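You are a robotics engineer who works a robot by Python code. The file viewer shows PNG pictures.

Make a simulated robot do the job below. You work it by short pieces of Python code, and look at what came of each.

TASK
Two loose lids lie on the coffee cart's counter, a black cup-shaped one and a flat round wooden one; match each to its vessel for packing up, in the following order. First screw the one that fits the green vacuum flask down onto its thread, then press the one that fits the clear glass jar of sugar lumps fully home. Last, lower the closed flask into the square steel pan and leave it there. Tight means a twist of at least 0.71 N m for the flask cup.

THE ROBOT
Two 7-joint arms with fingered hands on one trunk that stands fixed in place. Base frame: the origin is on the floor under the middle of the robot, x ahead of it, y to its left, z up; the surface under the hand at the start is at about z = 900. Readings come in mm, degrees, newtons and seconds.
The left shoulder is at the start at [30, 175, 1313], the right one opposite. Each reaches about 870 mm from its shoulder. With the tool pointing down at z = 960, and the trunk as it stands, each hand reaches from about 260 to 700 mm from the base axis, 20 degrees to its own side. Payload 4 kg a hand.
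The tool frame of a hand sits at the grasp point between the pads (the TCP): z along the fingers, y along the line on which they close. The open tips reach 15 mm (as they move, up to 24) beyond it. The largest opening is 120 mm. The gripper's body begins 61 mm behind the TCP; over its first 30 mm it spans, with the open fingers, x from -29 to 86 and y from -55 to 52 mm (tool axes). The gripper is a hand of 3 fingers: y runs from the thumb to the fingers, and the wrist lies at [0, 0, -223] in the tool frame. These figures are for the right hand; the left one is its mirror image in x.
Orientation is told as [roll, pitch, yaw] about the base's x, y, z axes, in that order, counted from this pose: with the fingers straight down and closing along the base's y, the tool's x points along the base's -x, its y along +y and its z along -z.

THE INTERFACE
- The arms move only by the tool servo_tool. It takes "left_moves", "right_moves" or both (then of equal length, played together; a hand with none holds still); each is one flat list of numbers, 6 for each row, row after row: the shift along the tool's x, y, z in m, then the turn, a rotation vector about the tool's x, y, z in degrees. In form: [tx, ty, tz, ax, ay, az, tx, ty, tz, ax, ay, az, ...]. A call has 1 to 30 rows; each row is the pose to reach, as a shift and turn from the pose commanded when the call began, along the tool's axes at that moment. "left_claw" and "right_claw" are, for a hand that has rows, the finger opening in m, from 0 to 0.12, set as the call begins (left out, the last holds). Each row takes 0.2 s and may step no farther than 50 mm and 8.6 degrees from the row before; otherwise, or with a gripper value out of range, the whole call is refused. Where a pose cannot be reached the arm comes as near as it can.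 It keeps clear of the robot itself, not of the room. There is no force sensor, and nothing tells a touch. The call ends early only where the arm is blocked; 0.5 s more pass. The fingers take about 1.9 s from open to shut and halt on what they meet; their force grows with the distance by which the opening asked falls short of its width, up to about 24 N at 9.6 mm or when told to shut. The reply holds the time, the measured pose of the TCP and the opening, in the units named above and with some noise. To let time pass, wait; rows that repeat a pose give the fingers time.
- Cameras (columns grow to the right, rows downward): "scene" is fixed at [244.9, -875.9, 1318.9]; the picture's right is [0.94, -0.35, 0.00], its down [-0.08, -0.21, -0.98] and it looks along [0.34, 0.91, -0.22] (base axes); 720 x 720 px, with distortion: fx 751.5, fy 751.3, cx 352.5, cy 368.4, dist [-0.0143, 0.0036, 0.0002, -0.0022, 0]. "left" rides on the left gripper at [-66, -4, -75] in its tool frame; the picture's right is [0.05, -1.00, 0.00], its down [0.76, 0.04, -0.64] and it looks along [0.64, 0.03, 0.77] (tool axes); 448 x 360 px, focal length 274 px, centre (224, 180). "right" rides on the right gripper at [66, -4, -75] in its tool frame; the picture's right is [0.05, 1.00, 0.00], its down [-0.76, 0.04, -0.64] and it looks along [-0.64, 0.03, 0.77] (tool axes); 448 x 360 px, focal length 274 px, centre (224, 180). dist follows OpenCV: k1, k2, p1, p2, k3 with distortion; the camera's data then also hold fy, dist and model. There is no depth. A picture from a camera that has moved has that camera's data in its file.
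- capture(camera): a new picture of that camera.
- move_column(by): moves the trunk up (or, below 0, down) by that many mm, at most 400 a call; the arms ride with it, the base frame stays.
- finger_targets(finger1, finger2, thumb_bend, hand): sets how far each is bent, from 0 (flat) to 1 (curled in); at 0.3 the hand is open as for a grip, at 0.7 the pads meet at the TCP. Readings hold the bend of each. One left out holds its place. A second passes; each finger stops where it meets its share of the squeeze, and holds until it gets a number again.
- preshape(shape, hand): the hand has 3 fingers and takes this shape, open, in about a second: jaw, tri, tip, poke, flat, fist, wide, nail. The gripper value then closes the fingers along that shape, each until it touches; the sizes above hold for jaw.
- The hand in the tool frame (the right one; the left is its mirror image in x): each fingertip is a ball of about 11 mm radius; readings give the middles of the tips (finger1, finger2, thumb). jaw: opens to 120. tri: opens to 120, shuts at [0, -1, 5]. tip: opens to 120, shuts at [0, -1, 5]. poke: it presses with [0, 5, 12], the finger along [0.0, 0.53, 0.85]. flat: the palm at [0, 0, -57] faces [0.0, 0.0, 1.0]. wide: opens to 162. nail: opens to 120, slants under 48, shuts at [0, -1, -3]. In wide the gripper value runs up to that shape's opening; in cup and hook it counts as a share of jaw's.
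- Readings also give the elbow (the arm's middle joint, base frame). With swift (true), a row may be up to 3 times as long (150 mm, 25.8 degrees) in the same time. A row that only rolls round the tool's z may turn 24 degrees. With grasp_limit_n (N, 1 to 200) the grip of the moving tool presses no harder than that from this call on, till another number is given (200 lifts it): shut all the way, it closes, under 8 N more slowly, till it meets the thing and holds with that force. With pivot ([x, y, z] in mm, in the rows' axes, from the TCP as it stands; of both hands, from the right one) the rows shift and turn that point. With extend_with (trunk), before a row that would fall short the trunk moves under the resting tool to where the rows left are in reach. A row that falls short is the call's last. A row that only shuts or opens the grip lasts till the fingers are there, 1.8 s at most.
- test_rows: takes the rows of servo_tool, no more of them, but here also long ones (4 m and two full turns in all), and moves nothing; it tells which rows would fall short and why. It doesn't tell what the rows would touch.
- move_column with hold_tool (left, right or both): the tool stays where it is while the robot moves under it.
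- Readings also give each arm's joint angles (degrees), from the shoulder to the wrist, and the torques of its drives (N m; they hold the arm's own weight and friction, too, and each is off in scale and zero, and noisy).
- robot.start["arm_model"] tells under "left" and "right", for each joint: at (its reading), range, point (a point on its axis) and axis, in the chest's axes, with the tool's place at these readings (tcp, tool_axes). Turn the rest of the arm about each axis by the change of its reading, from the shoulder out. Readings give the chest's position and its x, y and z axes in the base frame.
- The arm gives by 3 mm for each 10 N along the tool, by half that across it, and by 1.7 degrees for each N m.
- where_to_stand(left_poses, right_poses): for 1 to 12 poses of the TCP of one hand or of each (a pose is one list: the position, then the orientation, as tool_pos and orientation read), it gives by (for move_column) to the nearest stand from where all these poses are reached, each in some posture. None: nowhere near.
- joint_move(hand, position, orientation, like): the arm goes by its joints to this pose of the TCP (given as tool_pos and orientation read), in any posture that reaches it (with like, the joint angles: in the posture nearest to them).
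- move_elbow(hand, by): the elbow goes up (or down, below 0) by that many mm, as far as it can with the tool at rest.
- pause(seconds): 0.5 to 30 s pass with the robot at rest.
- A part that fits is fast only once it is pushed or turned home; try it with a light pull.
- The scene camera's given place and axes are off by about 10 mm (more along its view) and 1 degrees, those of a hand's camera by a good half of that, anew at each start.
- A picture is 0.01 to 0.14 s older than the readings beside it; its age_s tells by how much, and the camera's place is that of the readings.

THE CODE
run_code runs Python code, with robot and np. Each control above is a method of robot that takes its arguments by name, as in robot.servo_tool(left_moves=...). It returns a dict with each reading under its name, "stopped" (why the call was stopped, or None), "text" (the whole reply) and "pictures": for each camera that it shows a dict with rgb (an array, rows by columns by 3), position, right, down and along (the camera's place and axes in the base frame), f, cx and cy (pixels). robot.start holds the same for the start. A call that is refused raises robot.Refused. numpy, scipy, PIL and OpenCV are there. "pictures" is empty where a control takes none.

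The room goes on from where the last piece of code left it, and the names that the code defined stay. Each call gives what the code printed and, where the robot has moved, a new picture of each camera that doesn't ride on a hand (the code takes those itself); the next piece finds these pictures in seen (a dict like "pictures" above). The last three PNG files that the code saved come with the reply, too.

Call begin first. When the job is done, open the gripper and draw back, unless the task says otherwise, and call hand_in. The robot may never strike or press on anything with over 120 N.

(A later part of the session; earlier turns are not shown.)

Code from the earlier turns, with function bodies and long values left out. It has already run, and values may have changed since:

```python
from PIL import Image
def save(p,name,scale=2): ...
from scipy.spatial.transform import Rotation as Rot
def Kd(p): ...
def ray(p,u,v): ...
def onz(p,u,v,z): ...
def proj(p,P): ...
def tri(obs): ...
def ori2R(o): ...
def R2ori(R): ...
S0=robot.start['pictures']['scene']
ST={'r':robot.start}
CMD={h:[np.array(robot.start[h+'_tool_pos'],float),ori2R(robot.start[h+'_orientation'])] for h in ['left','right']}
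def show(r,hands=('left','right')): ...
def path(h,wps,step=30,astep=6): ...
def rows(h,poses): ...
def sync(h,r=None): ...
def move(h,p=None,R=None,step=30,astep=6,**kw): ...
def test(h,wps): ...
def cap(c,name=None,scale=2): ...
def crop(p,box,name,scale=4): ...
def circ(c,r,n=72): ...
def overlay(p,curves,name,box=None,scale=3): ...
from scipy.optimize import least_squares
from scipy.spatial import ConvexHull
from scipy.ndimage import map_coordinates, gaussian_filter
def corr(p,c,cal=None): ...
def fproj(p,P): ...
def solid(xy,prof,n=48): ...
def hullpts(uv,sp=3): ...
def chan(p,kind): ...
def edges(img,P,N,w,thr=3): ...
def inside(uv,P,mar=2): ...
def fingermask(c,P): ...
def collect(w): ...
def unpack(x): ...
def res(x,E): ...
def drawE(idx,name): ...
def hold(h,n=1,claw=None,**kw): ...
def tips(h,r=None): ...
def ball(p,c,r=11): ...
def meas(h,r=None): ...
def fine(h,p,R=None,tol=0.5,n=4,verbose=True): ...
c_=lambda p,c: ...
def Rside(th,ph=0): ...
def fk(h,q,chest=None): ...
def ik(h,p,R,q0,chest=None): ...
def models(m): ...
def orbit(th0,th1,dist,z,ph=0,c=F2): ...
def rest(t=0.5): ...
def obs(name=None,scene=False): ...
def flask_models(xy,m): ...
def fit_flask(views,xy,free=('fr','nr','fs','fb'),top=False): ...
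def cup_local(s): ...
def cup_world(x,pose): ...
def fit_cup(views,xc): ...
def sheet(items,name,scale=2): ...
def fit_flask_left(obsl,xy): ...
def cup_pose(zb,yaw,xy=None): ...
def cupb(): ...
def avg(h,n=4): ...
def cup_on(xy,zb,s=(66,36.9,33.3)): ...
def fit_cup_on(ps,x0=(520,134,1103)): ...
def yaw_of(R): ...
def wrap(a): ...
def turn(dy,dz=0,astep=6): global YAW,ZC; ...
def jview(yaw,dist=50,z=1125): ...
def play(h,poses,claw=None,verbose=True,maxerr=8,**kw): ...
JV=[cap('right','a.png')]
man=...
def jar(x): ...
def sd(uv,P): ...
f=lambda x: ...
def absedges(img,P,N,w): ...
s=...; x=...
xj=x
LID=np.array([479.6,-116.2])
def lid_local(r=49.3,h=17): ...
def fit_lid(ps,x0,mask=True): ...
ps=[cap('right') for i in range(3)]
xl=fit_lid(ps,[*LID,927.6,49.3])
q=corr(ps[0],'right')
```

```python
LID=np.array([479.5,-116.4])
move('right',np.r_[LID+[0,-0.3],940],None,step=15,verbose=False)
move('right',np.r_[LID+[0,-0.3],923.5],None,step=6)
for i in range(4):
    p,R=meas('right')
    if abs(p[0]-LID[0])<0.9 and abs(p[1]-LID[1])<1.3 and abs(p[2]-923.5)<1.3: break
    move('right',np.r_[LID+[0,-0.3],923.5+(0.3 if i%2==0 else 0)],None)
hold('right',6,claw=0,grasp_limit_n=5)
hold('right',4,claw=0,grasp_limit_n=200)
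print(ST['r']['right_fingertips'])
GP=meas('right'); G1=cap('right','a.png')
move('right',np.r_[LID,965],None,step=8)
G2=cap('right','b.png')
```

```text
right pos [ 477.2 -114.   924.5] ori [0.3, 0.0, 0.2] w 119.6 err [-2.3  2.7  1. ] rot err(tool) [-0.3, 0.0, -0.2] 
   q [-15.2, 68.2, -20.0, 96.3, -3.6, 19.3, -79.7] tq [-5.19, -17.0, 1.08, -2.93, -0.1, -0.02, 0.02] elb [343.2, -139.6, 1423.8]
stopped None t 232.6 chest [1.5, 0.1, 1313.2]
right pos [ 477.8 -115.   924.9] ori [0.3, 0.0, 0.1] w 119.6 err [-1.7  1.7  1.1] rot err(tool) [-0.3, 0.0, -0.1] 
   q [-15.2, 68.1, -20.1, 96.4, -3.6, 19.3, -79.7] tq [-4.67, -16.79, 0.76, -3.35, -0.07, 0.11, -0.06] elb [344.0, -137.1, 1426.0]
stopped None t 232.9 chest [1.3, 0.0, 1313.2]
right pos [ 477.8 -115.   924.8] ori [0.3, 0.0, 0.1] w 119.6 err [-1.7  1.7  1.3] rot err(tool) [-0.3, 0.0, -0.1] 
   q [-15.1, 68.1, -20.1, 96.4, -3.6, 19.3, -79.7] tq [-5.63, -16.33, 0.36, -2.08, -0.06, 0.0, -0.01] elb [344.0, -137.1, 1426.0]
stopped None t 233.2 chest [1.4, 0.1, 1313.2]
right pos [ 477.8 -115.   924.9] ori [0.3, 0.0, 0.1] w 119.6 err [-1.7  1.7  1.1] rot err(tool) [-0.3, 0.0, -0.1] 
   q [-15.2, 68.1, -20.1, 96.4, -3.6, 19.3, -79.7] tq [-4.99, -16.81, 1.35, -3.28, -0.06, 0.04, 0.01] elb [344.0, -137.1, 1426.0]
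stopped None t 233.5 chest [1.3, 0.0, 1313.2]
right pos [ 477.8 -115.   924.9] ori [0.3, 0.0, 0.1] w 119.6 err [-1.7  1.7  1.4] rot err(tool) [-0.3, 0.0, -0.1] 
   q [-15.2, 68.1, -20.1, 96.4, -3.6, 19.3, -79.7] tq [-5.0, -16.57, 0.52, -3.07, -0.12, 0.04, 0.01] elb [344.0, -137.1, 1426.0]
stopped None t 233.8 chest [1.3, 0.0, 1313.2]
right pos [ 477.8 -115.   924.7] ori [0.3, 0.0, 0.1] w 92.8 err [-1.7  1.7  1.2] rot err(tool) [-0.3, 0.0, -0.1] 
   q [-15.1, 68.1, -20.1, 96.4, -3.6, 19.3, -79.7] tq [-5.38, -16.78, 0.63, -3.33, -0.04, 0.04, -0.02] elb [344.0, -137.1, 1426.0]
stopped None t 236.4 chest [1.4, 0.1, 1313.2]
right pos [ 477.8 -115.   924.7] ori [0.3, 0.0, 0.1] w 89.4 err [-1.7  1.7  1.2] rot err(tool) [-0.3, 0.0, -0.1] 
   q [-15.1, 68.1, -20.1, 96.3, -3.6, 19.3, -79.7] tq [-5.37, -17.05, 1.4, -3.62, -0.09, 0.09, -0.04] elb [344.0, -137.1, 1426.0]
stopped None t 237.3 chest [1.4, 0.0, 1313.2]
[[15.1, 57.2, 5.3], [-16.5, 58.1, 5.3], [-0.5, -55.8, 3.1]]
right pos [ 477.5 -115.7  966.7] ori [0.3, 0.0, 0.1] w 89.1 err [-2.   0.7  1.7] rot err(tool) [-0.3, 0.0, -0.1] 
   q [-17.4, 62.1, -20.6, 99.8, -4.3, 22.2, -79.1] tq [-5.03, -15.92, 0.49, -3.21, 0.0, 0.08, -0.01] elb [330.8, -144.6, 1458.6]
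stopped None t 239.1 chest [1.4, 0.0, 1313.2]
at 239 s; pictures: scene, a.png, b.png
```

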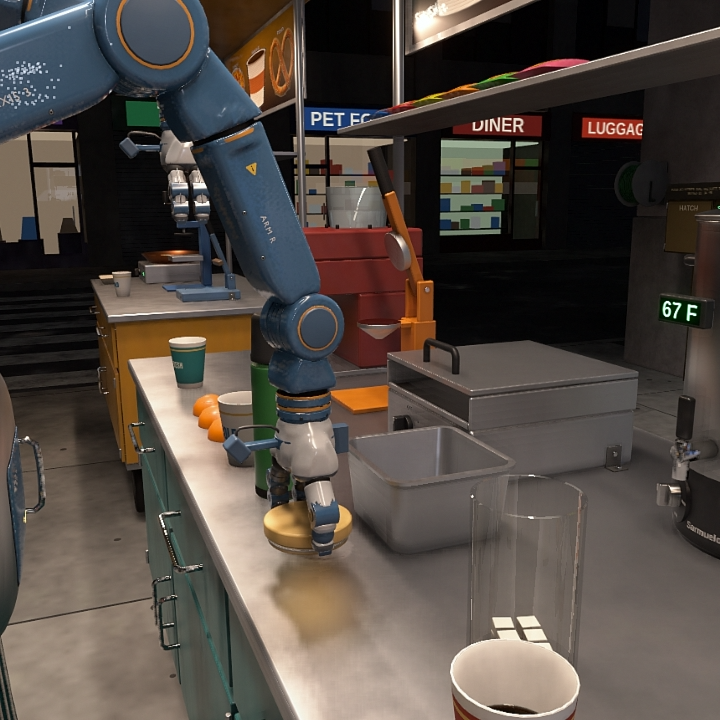

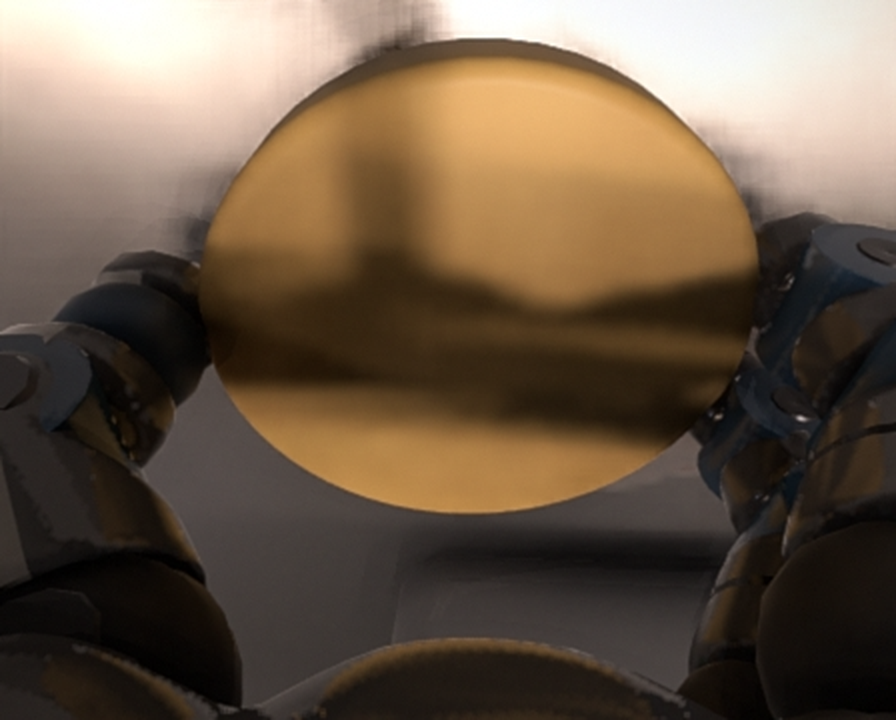

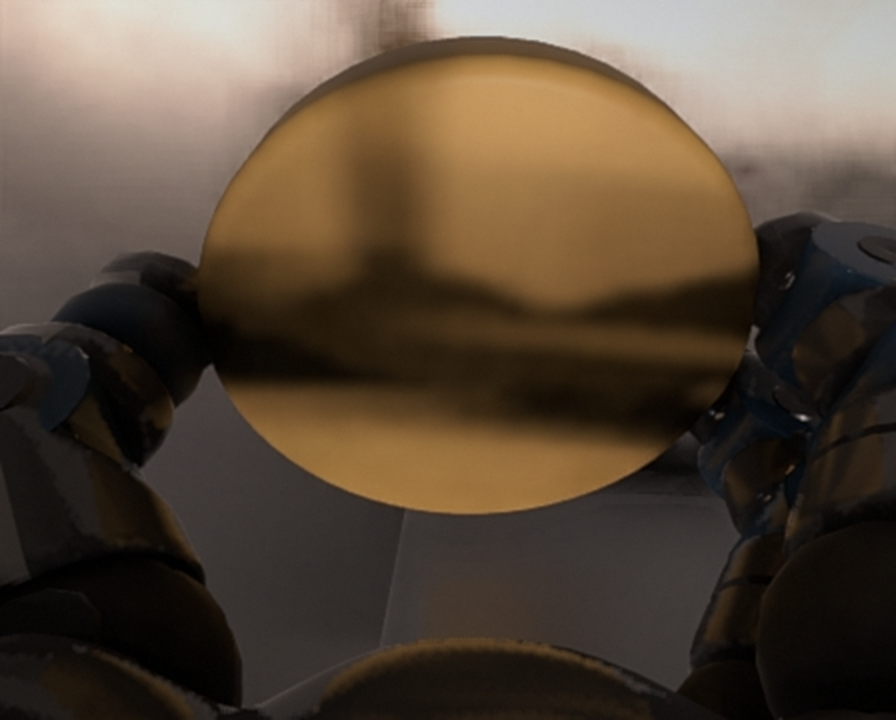

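```python
CMD['right'][0]=CMD['right'][0]+[-1.3,0.8,1.0]
JC=np.array([605.1,-356.1])
move('right',np.r_[LID,1140],None,step=25,verbose=False)
move('right',np.r_[JC,1140],None,step=25,verbose=False)
move('right',np.r_[JC,1108],None,step=10)
def lid_world(x,pose):
    p,R=pose; Rl=Rot.from_rotvec(np.radians([x[3],x[4],0])).as_matrix()@np.diag([1,-1,-1.])
    return (lid_local(x[5],x[6])@Rl.T+x[:3])@R.T+p
def fit_lid_hand(views,x0):
    x=np.array(x0,float)
    for w in [9,4,3]:
        E=[]
        for p,c,pose in views:
            q=corr(p,c); P,N=hullpts(fproj(q,lid_world(x,pose))); k=np.ones(len(P),bool)
            if c=='right': k=~((P[:,1]>115)&(P[:,1]<225))
            else:
                for t in np.array([[0,-60,3],[0,-62,-15],[0,60,0]]): k&=np.linalg.norm(P-fproj(q,pose[0]+pose[1]@t),axis=1)>24
            Q,N=edges(chan(p,'lid'),P[k],N[k],w);E.append((q,pose,Q,N,c))
        s=least_squares(lambda x:np.concatenate([((Q*N).sum(1)-(N@fproj(q,lid_world(x,pose)).T).max(1))*(0.4 if c=='right' else 1) for q,pose,Q,N,c in E]+[[(x[5]-49.7)*5,(x[6]-16.5)]]),x,loss='soft_l1',f_scale=.5);x=s.x
    print('lid in hand',np.round(x,2).tolist(),np.median(np.abs(s.fun)));return x
p,R,T=avg('right',3); pose=(p,R)
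vr=[(cap('right'),'right',pose) for i in range(3)]; vs=[(cap('scene'),'scene',pose)]
xh=fit_lid_hand(vr,[0,1,-3,0,0,49.7,16.5]); xh2=fit_lid_hand(vr+vs,xh)
fit_lid_hand([(G1,'right',GP)],xh)
sheet([(vr[0][0],'right',[lid_world(xh,pose),jar(xj)])],'a.png')
overlay(corr(vs[0][0],'scene'),[circ([xj[0],xj[1],xj[3]],xj[2]),lid_world(xh,pose)],'b.png',box=(440,370,620,560),scale=6)
```

```text
right pos [ 605.  -355.7 1106.9] ori [0.3, 0.0, 0.1] w 89.0 err [-0.1  0.4 -1.1] rot err(tool) [-0.3, 0.0, -0.1] 
   q [6.7, 58.4, -21.5, 53.8, -0.9, 63.5, -107.2] tq [-6.17, -19.22, 1.26, -5.9, -0.17, 0.03, 0.05] elb [328.8, -271.7, 1432.9]
stopped None t 244.8 chest [1.5, -0.1, 1313.7]
lid in hand [-2.12, 2.24, -2.44, -0.05, -2.7, 49.69, 31.33] 0.14886426420621887
lid in hand [-6.57, 2.7, 3.0, -0.59, -2.91, 53.02, 17.87] 0.20891525775715536
lid in hand [-1.7, 1.49, -3.78, 0.61, -0.39, 49.7, 15.99] 0.05583416863719322
at 246 s; pictures: scene, a.png, b.png
```

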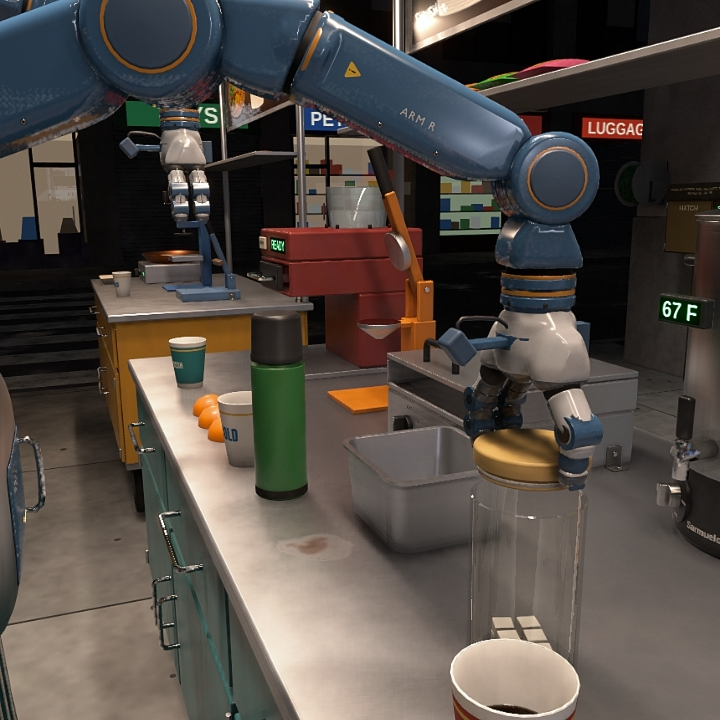

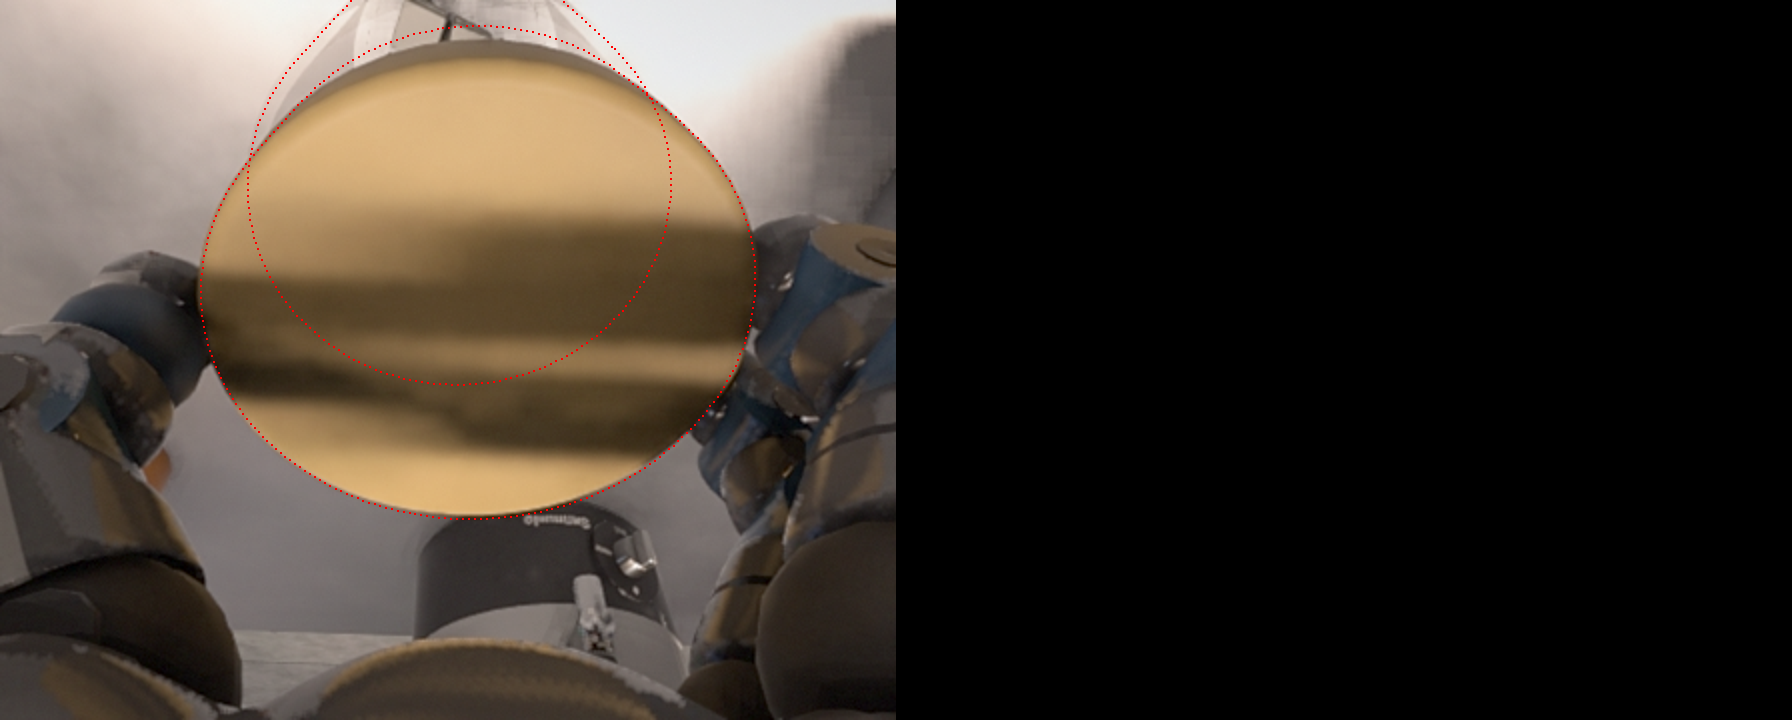

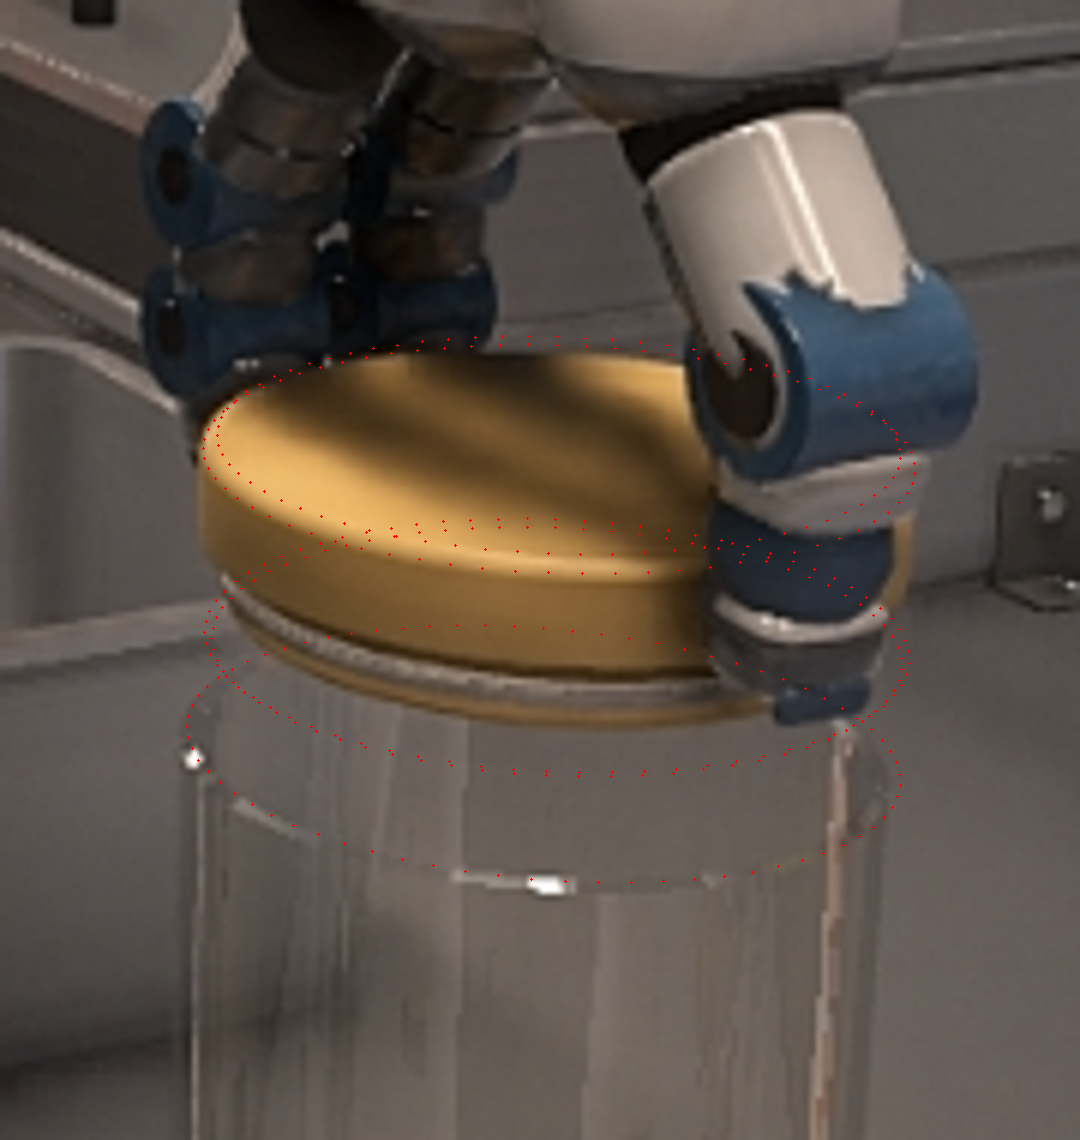

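```python
xh=np.array([-1.7,1.3,-3.3,0.3,0,49.7,16])
def lidc():
    p,R=meas('right'); return p+R@xh[:3]
TJ=JC-[1.7,1.3]
move('right',np.r_[TJ,1090],None,step=5); print('lid top centre',lidc())
p,R,Tj0=avg('right',3); print(np.round(Tj0,2).tolist(),lidc())
ps=cap('scene')
overlay(corr(ps,'scene'),[circ([xj[0],xj[1],xj[3]],xj[2]),lid_world(xh,(p,R))],'b.png',box=(440,400,620,560),scale=6)
pr=cap('right'); sheet([(pr,'right',[lid_world(xh,(p,R)),jar(xj)]),(pr,'right',[])],'a.png')
```

```text
right pos [ 602.8 -358.8 1088. ] ori [0.3, 0.0, 0.1] w 89.0 err [-0.6 -1.4 -2. ] rot err(tool) [-0.3, 0.0, -0.1] 
   q [7.6, 59.4, -21.1, 54.9, -0.9, 61.1, -107.4] tq [-5.96, -19.73, 0.78, -5.78, -0.07, 0.14, -0.03] elb [329.8, -275.7, 1428.0]
stopped None t 247.5 chest [1.4, -0.1, 1313.7]
lid top centre [ 604.5 -357.5 1091.3]
[-5.85, -19.63, 0.8, -6.06, -0.04, 0.09, -0.07] [ 604.6 -357.4 1091.7]
at 249 s; pictures: scene, b.png, a.png
```

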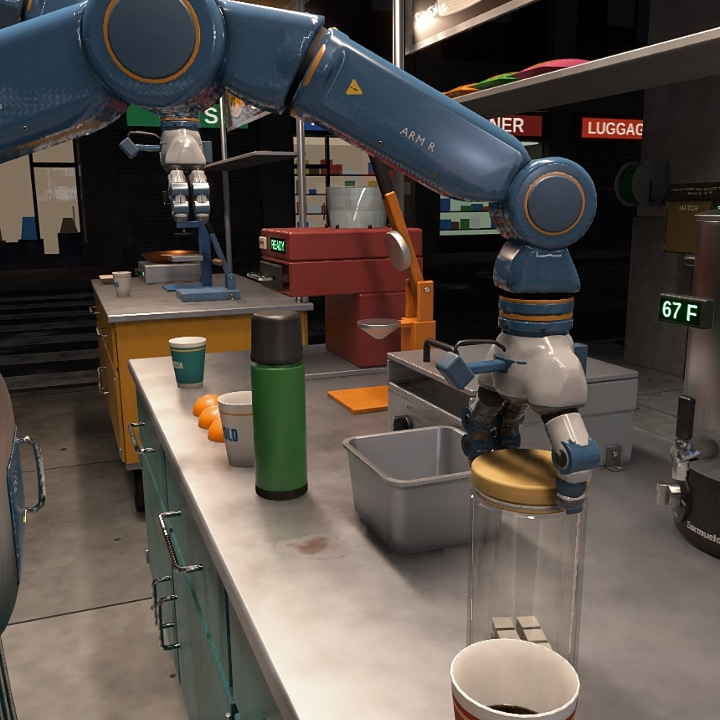

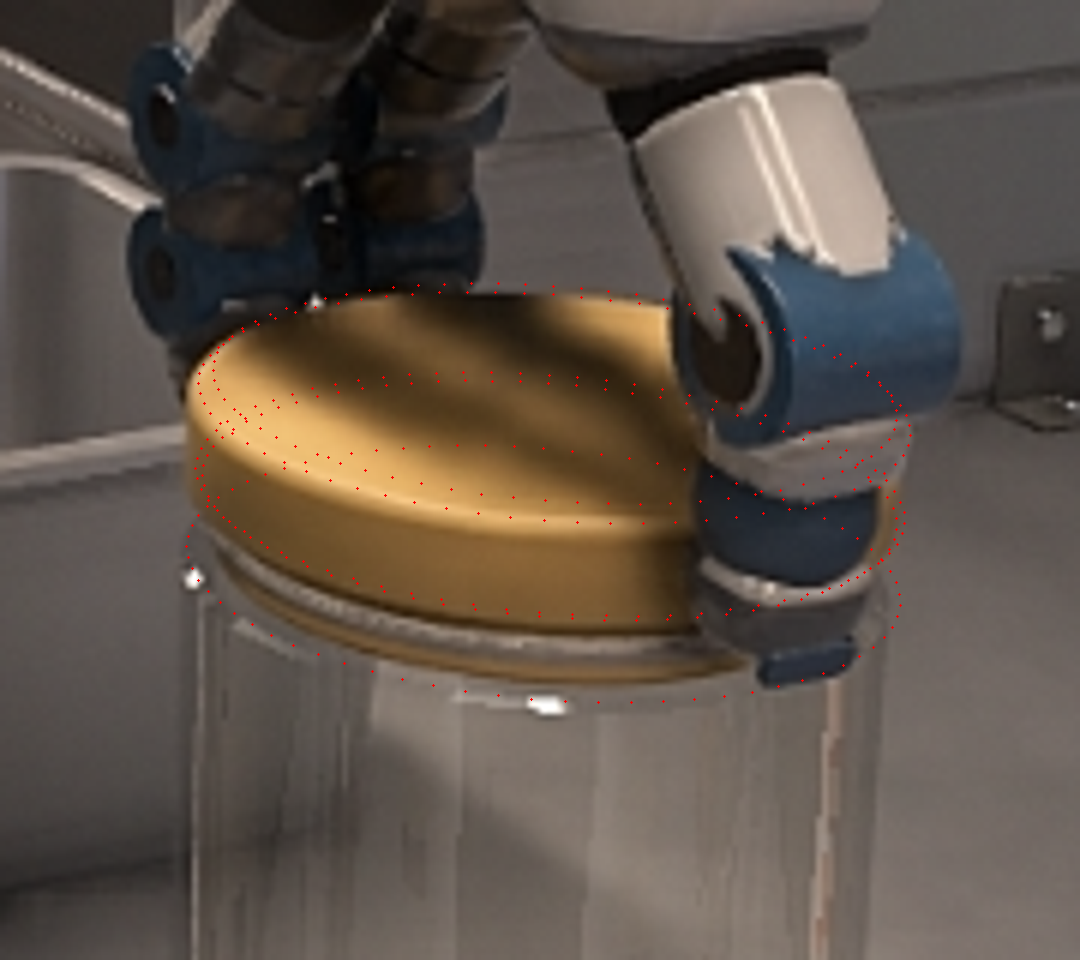

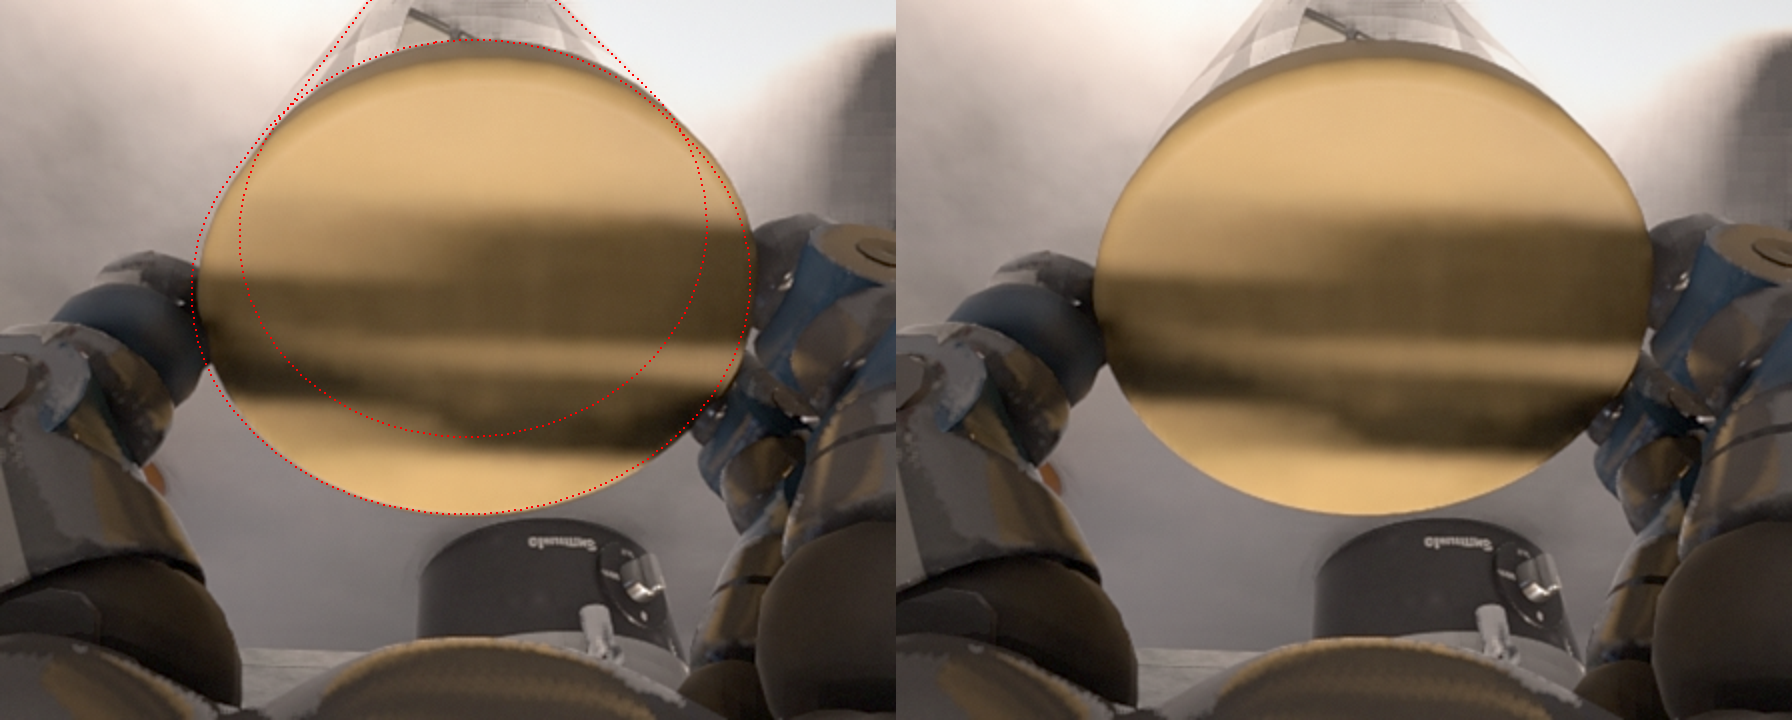

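```python
def wrench(h,T,T0):
    q=np.array(ST['r'][h+'_joint angles']); p0,R0_,_=fk(h,q); Jm=np.zeros((3,7))
    for i in range(7):
        qq=q.copy();qq[i]+=0.1; Jm[:,i]=(fk(h,qq)[0]-p0)/1000/np.radians(0.1)
    w=1/np.array([.4,.5,.3,.3,.15,.15,.1])
    return np.linalg.lstsq(Jm.T*w[:,None],(np.array(T)-T0)*w,rcond=None)[0]
for z in [1086,1083,1080,1077,1074]:
    move('right',np.r_[TJ+[0,0.3],z],None,step=1.5,verbose=False)
    p,R,T=avg('right',2); print(z,p,'lid',lidc(),'F',wrench('right',T,Tj0),ST['r']['right_orientation'],ST['r']['right_width'])
    if p[2]-z>4: break
ps=cap('scene')
overlay(corr(ps,'scene'),[circ([xj[0],xj[1],xj[3]],xj[2])],'b.png',box=(440,400,620,560),scale=6)
cap('right','a.png');
```

```text
1086 [ 603.9 -356.5 1084.3] lid [ 605.6 -355.2 1087.6] F [ 0.3  0.5 -0.1] [0.3, 0.0, 0.1] 89.1
1083 [ 603.  -358.2 1081.8] lid [ 604.7 -356.9 1085.1] F [-0.   0.4 -0.1] [0.3, 0.0, 0.1] 89.1
1080 [ 604.5 -356.6 1077.8] lid [ 606.2 -355.3 1081.1] F [ 0.3  0.3 -0.4] [0.2, 0.0, 0.1] 88.9
1077 [ 605.3 -357.1 1076.5] lid [ 607.1 -355.8 1079.8] F [ 1.2  0.6 -3.8] [0.4, -0.1, 0.1] 88.8
1074 [ 605.4 -356.9 1076.1] lid [ 607.1 -355.6 1079.4] F [ 1.3  0.8 -9.2] [0.1, -0.2, 0.2] 88.2
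at 258 s; pictures: scene, b.png, a.png
```

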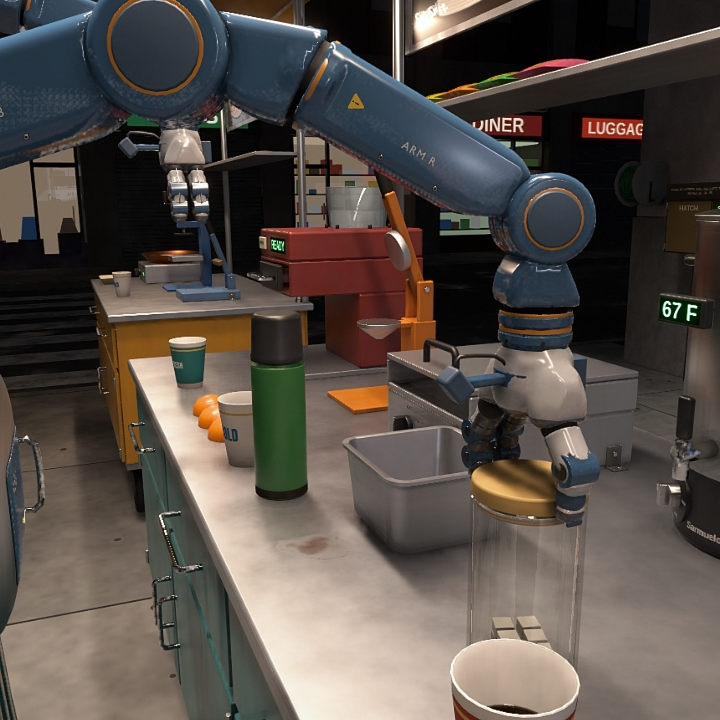

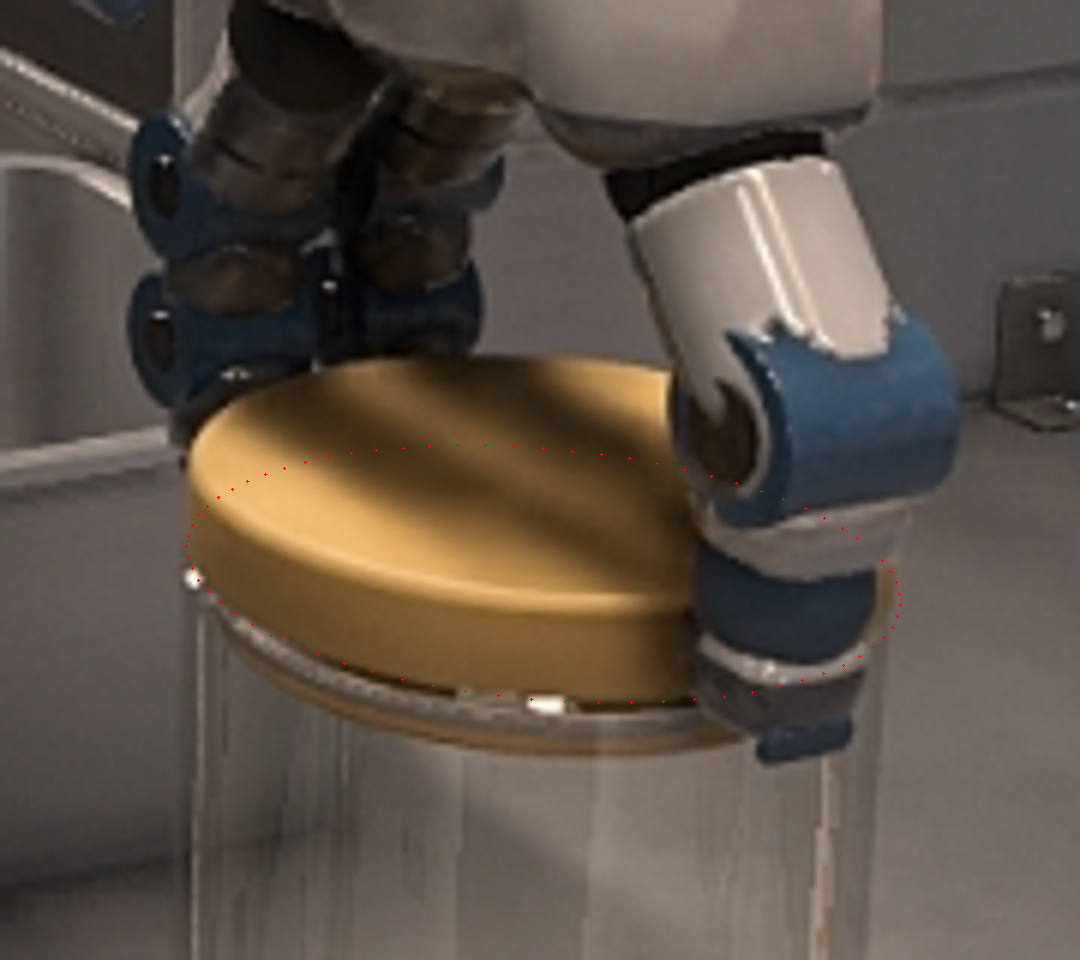

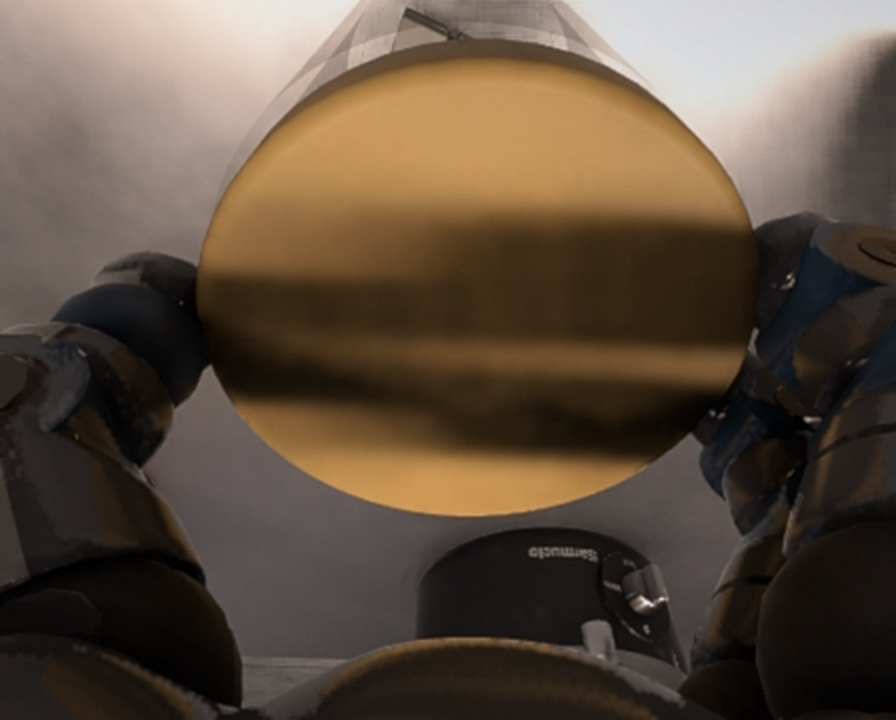

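```python
move('right',np.r_[TJ+[0,0.3],1076.5],None,step=1.5,verbose=False)
hold('right',3,claw=103,verbose=False)
hold('right',3,claw=120,verbose=False)
move('right',np.r_[TJ,1140],None,step=12,verbose=False)
SA=[cap('scene') for i in range(3)]; RA=cap('right','c.png')
r=robot.preshape(shape='fist',hand='right'); ST['r']=r; print(r['right_fingertips'],r['right_bend'],r['right_width'])
r=rest(1); print(r['right_fingertips'],r['right_bend'],r['right_width'])
crop(SA[0],(450,440,610,560),'a.png',7)
crop(cap('scene'),(430,300,630,540),'b.png',4)
```

```text
[[15.0, -10.4, -62.1], [-15.7, -12.8, -63.0], [0.1, -15.9, 5.8]] [1.0, 1.0, 0.7] 0.0
[[15.0, -10.4, -62.1], [-15.7, -12.8, -63.0], [-0.1, -20.6, 6.8]] [1.0, 1.0, 0.7] 0.0
at 265 s; pictures: scene, c.png, a.png, b.png
```

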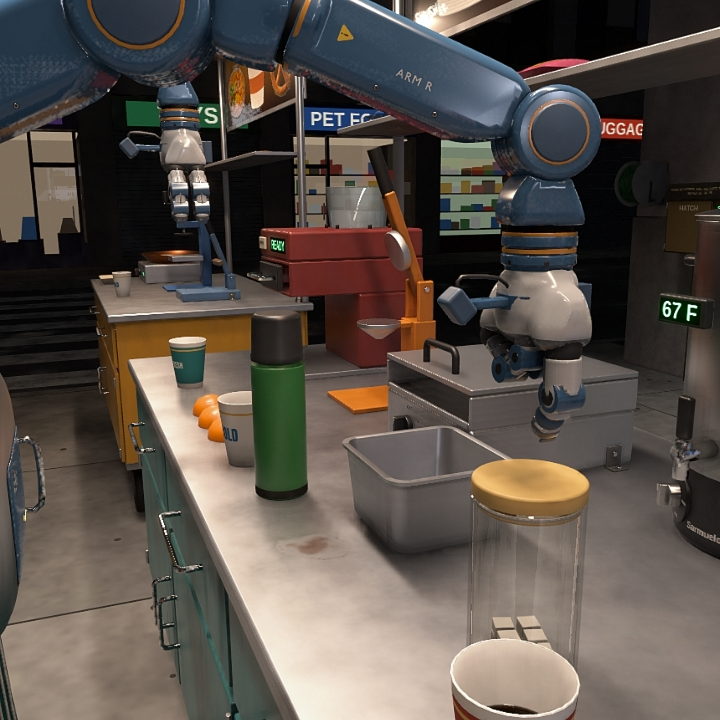

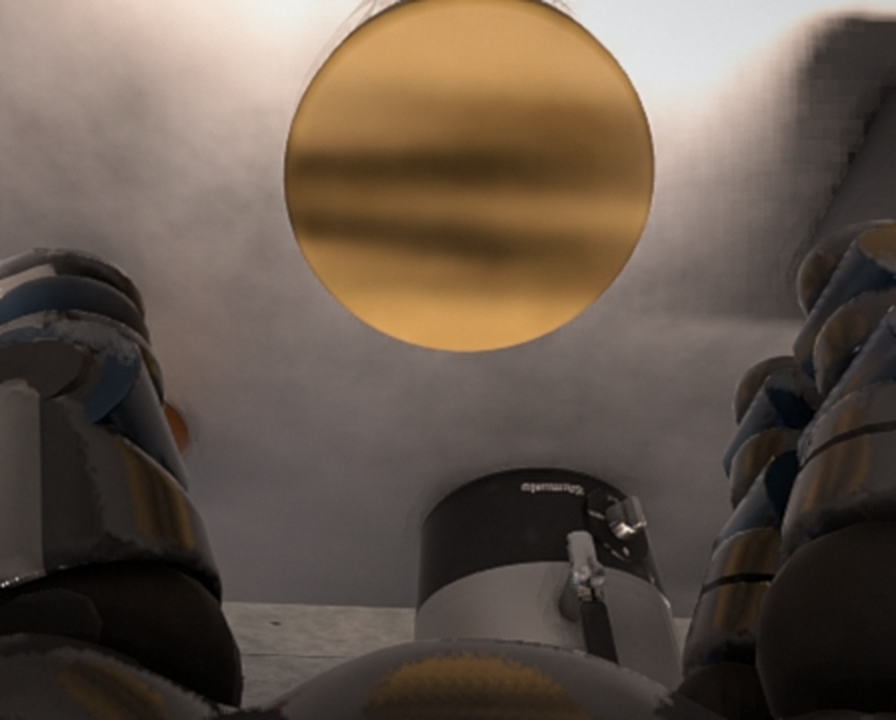

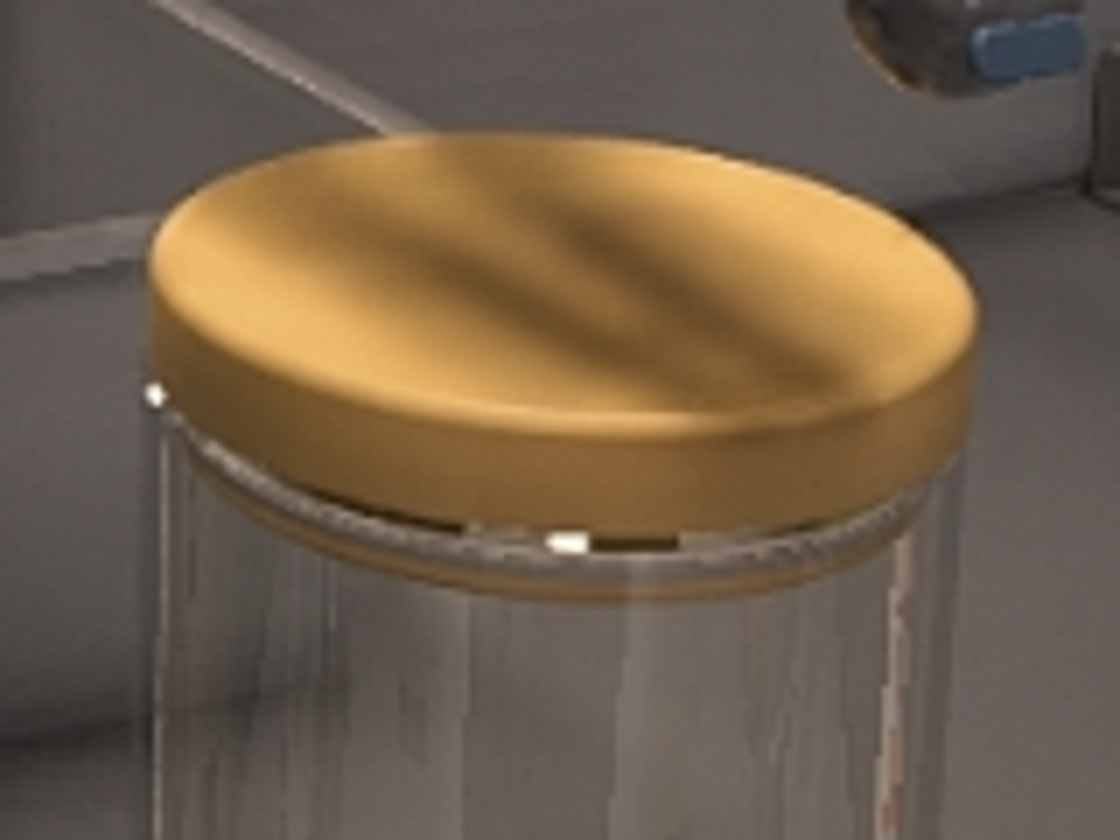

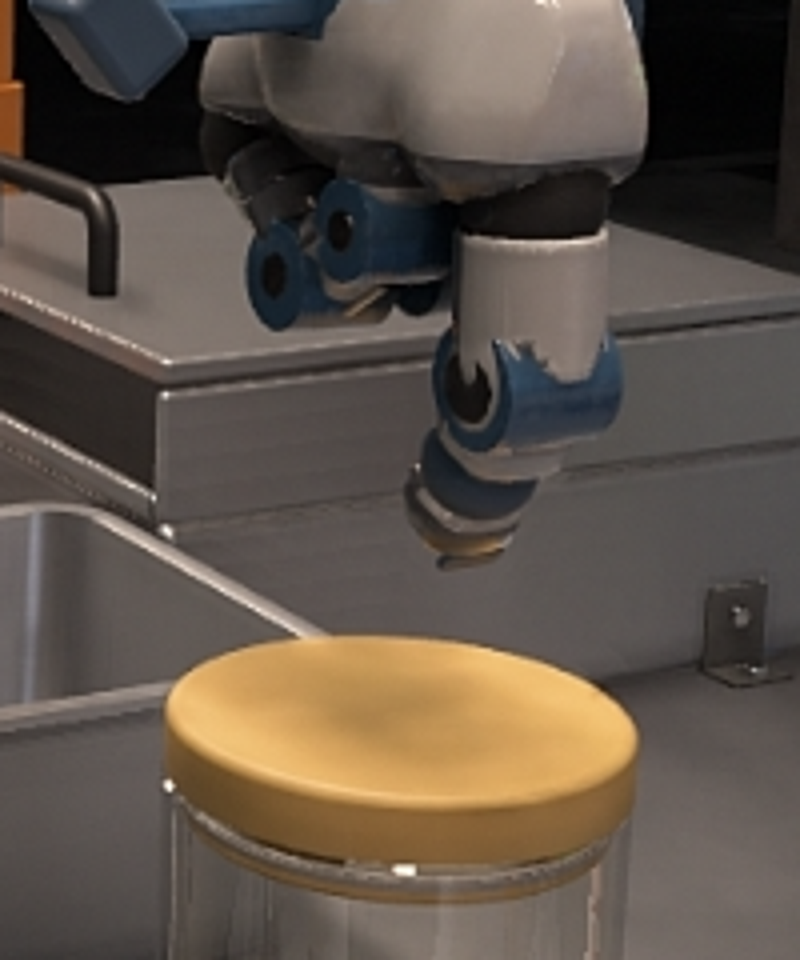

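```python
r=robot.preshape(shape='jaw',hand='right'); ST['r']=r
hold('right',10,claw=0); print(ST['r']['right_fingertips'])
PJ=np.array([606,-356.0-6])
move('right',np.r_[PJ,1106],None,step=8)
p,R,Tj0=avg('right',3)
def lidtop(ps):
    # sub-pixel row of the lid's lower front edge in the scene picture
    out=[]
    for p in ps:
        q=corr(p,'scene'); P,N=hullpts(fproj(q,lid_local(50,16)+[604.2,-355.5,1079.3]),1.5); k=N[:,1]>0.6
        Q,N=edges(chan(p,'lid'),P[k],N[k],3); uv=fproj(q,lid_local(50,16)+[604.2,-355.5,1079.3]); out.append(np.median((Q*N).sum(1)-(N@uv.T).max(1)))
    return np.round(np.mean(out),2)
print('before',lidtop(SA))
for z in [1099,1096,1093,1090,1087,1084]:
    move('right',np.r_[PJ,z],None,step=1.5,verbose=False,maxerr=25)
    p,R,T=avg('right',2); Fw=wrench('right',T,Tj0)
    print(z,p,'F',Fw,ST['r']['right_orientation'],ST['r']['right_fingertips'],'edge px',lidtop([cap('scene')]))
    if Fw[2]<-38: break
crop(cap('scene'),(430,340,630,560),'b.png',4)
```

```text
right pos [ 604.3 -357.7 1141. ] ori [0.2, 0.0, 0.1] w 0.3 err [ 0.9 -0.3  1. ] rot err(tool) [-0.2, 0.0, -0.1] 
   q [6.1, 55.4, -20.8, 53.4, -2.1, 66.8, -106.8] tq [-5.7, -18.7, 1.21, -5.79, -0.03, 0.13, -0.11] elb [318.2, -273.4, 1453.7]
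stopped None t 272.0 chest [1.2, -0.8, 1313.8]
[[17.2, 3.2, 3.9], [-17.8, 3.0, 4.6], [-0.2, -3.0, 1.0]]
right pos [ 608.3 -361.6 1106.5] ori [0.2, 0.0, 0.1] w 0.3 err [2.3 0.4 0.5] rot err(tool) [-0.2, 0.0, -0.1] 
   q [8.1, 58.8, -20.1, 52.1, -1.9, 64.3, -107.3] tq [-5.89, -19.93, 0.64, -5.46, -0.17, 0.05, -0.11] elb [327.4, -276.3, 1429.0]
stopped None t 273.5 chest [1.2, -0.8, 1313.8]
before 0.15
1099 [ 606.2 -360.9 1099.3] F [ 0.3  0.4 -0.7] [0.2, 0.0, 0.1] [[17.4, 2.9, 5.1], [-16.0, 4.2, 6.5], [-0.6, -7.6, 2.4]] edge px -0.17
1096 [ 605.6 -360.1 1097.2] F [ 0.1  0.2 -4.2] [0.2, -0.2, 0.2] [[17.4, 2.9, 5.1], [-16.0, 4.2, 6.5], [0.0, -8.6, 3.2]] edge px -0.23
1093 [ 607.8 -360.6 1096.9] F [ 1.7 -0.3 -7.1] [0.2, -0.3, 0.3] [[17.4, 2.9, 5.1], [-15.9, 4.4, 5.3], [0.0, -8.6, 3.2]] edge px -0.13
1090 [ 607.5 -360.6 1096.8] F [  0.8  -1.  -12.5] [0.2, -0.4, 0.2] [[17.4, 2.9, 5.1], [-15.9, 4.4, 5.3], [0.0, -8.6, 3.2]] edge px -0.15
1087 [ 607.7 -360.6 1096.7] F [  2.3  -1.4 -17. ] [0.2, -0.4, 0.2] [[17.4, 2.9, 5.1], [-15.9, 4.4, 5.3], [0.0, -8.6, 3.2]] edge px 0.0
1084 [ 607.7 -360.6 1096.6] F [  3.3  -1.7 -23. ] [0.2, -0.5, 0.2] [[17.4, 2.9, 5.1], [-15.9, 4.4, 5.3], [0.0, -8.6, 3.2]] edge px -0.01
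at 286 s; pictures: scene, b.png
```

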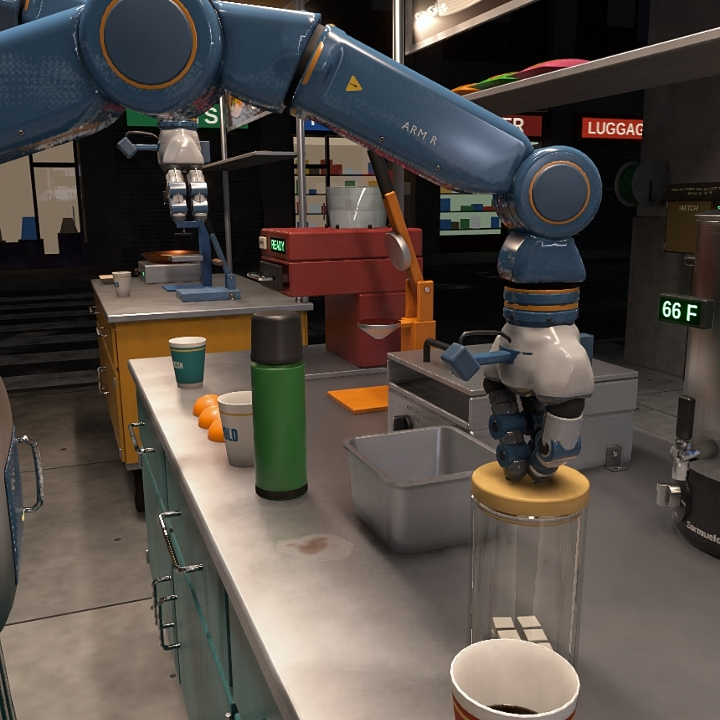

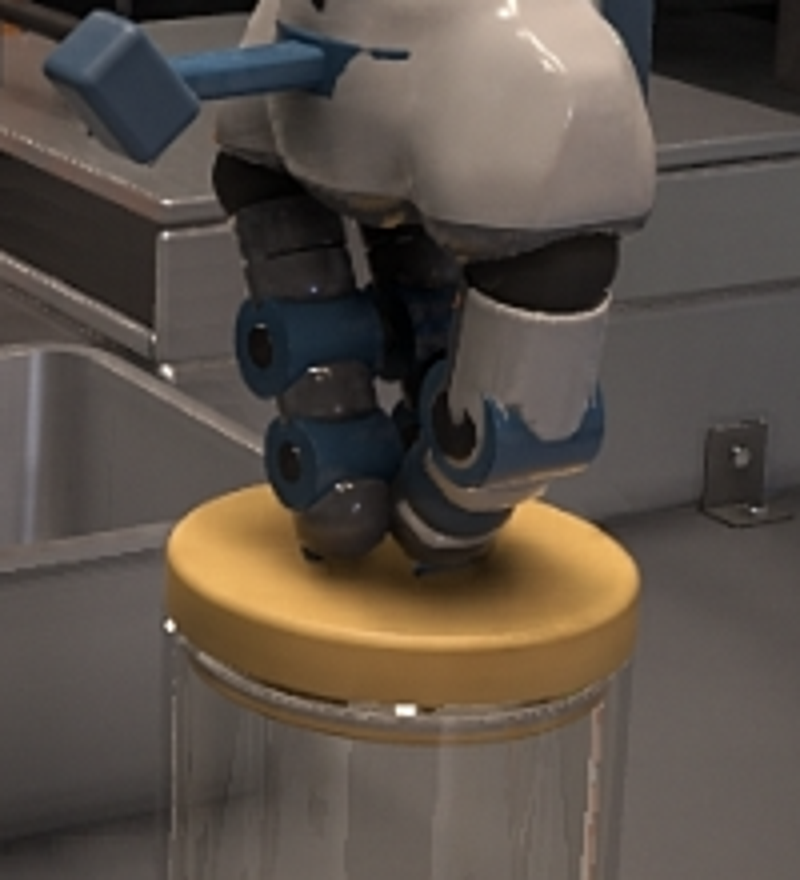

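```python
for z in [1081,1078,1075,1072]:
    move('right',np.r_[PJ+[-1,0],z],None,step=1.5,verbose=False,maxerr=32)
    p,R,T=avg('right',2); Fw=wrench('right',T,Tj0)
    print(z,p,'F',Fw,np.round(T-Tj0,1).tolist(),ST['r']['right_orientation'],ST['r']['right_fingertips'],'edge px',lidtop([cap('scene')]),ST['r']['chest position'])
    if Fw[2]<-39: break
move('right',np.r_[PJ,1100],None,step=3,verbose=False,maxerr=32)
move('right',np.r_[PJ,1140],None,step=10)
SB=[cap('scene') for i in range(3)]; print('after',lidtop(SB))
a=np.vstack([np.mean([s['rgb'] for s in S],0)[450:540,455:605] for S in (SA,SB)]).astype(np.uint8)
Image.fromarray(a).resize((1050,1260),Image.BICUBIC).save('a.png')
```

```text
1081 [ 607.5 -360.7 1096.6] F [  1.  -2. -26.] [6.2, 13.9, -0.9, 7.1, -0.4, -0.3, -0.0] [0.2, -0.7, 0.2] [[17.4, 2.9, 5.1], [-15.9, 4.4, 5.3], [0.0, -8.6, 3.2]] edge px -0.03 [-2.8, 1.4, 1314.1]
1078 [ 607.6 -360.8 1096.5] F [  3.1  -2.6 -33.2] [7.4, 17.5, -0.8, 8.6, -0.4, -0.8, 0.0] [0.2, -0.8, 0.1] [[17.4, 2.9, 5.1], [-15.9, 4.4, 5.3], [0.0, -8.6, 3.2]] edge px 0.1 [-3.9, 2.4, 1314.4]
1075 [ 607.5 -360.7 1096.5] F [  2.6  -2.1 -35.6] [7.9, 19.3, -0.6, 9.3, -0.4, -0.6, 0.0] [0.0, -1.1, 0.2] [[17.4, 2.9, 5.1], [-15.9, 4.4, 5.3], [0.0, -8.6, 3.2]] edge px 0.05 [-4.0, 2.5, 1314.4]
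1072 [ 607.5 -360.7 1096.4] F [  2.3  -1.9 -41.9] [8.9, 23.0, -0.9, 11.3, -0.3, -0.5, 0.1] [0.1, -1.2, 0.2] [[17.5, 2.6, 4.7], [-15.9, 4.4, 5.3], [0.0, -8.6, 3.2]] edge px -0.02 [-3.4, 2.3, 1313.1]
right pos [ 609.  -360.  1139.7] ori [0.2, -0.1, 0.1] w 0.3 err [ 3.   2.  -0.3] rot err(tool) [-0.2, -0.1, -0.1] 
   q [7.2, 56.2, -19.5, 51.3, -3.1, 67.9, -106.6] tq [-5.64, -18.76, 0.74, -6.31, -0.11, 0.14, 0.0] elb [321.3, -278.4, 1445.6]
stopped None t 295.6 chest [-0.0, 0.3, 1314.3]
after -0.13
at 296 s; pictures: scene, a.png
```

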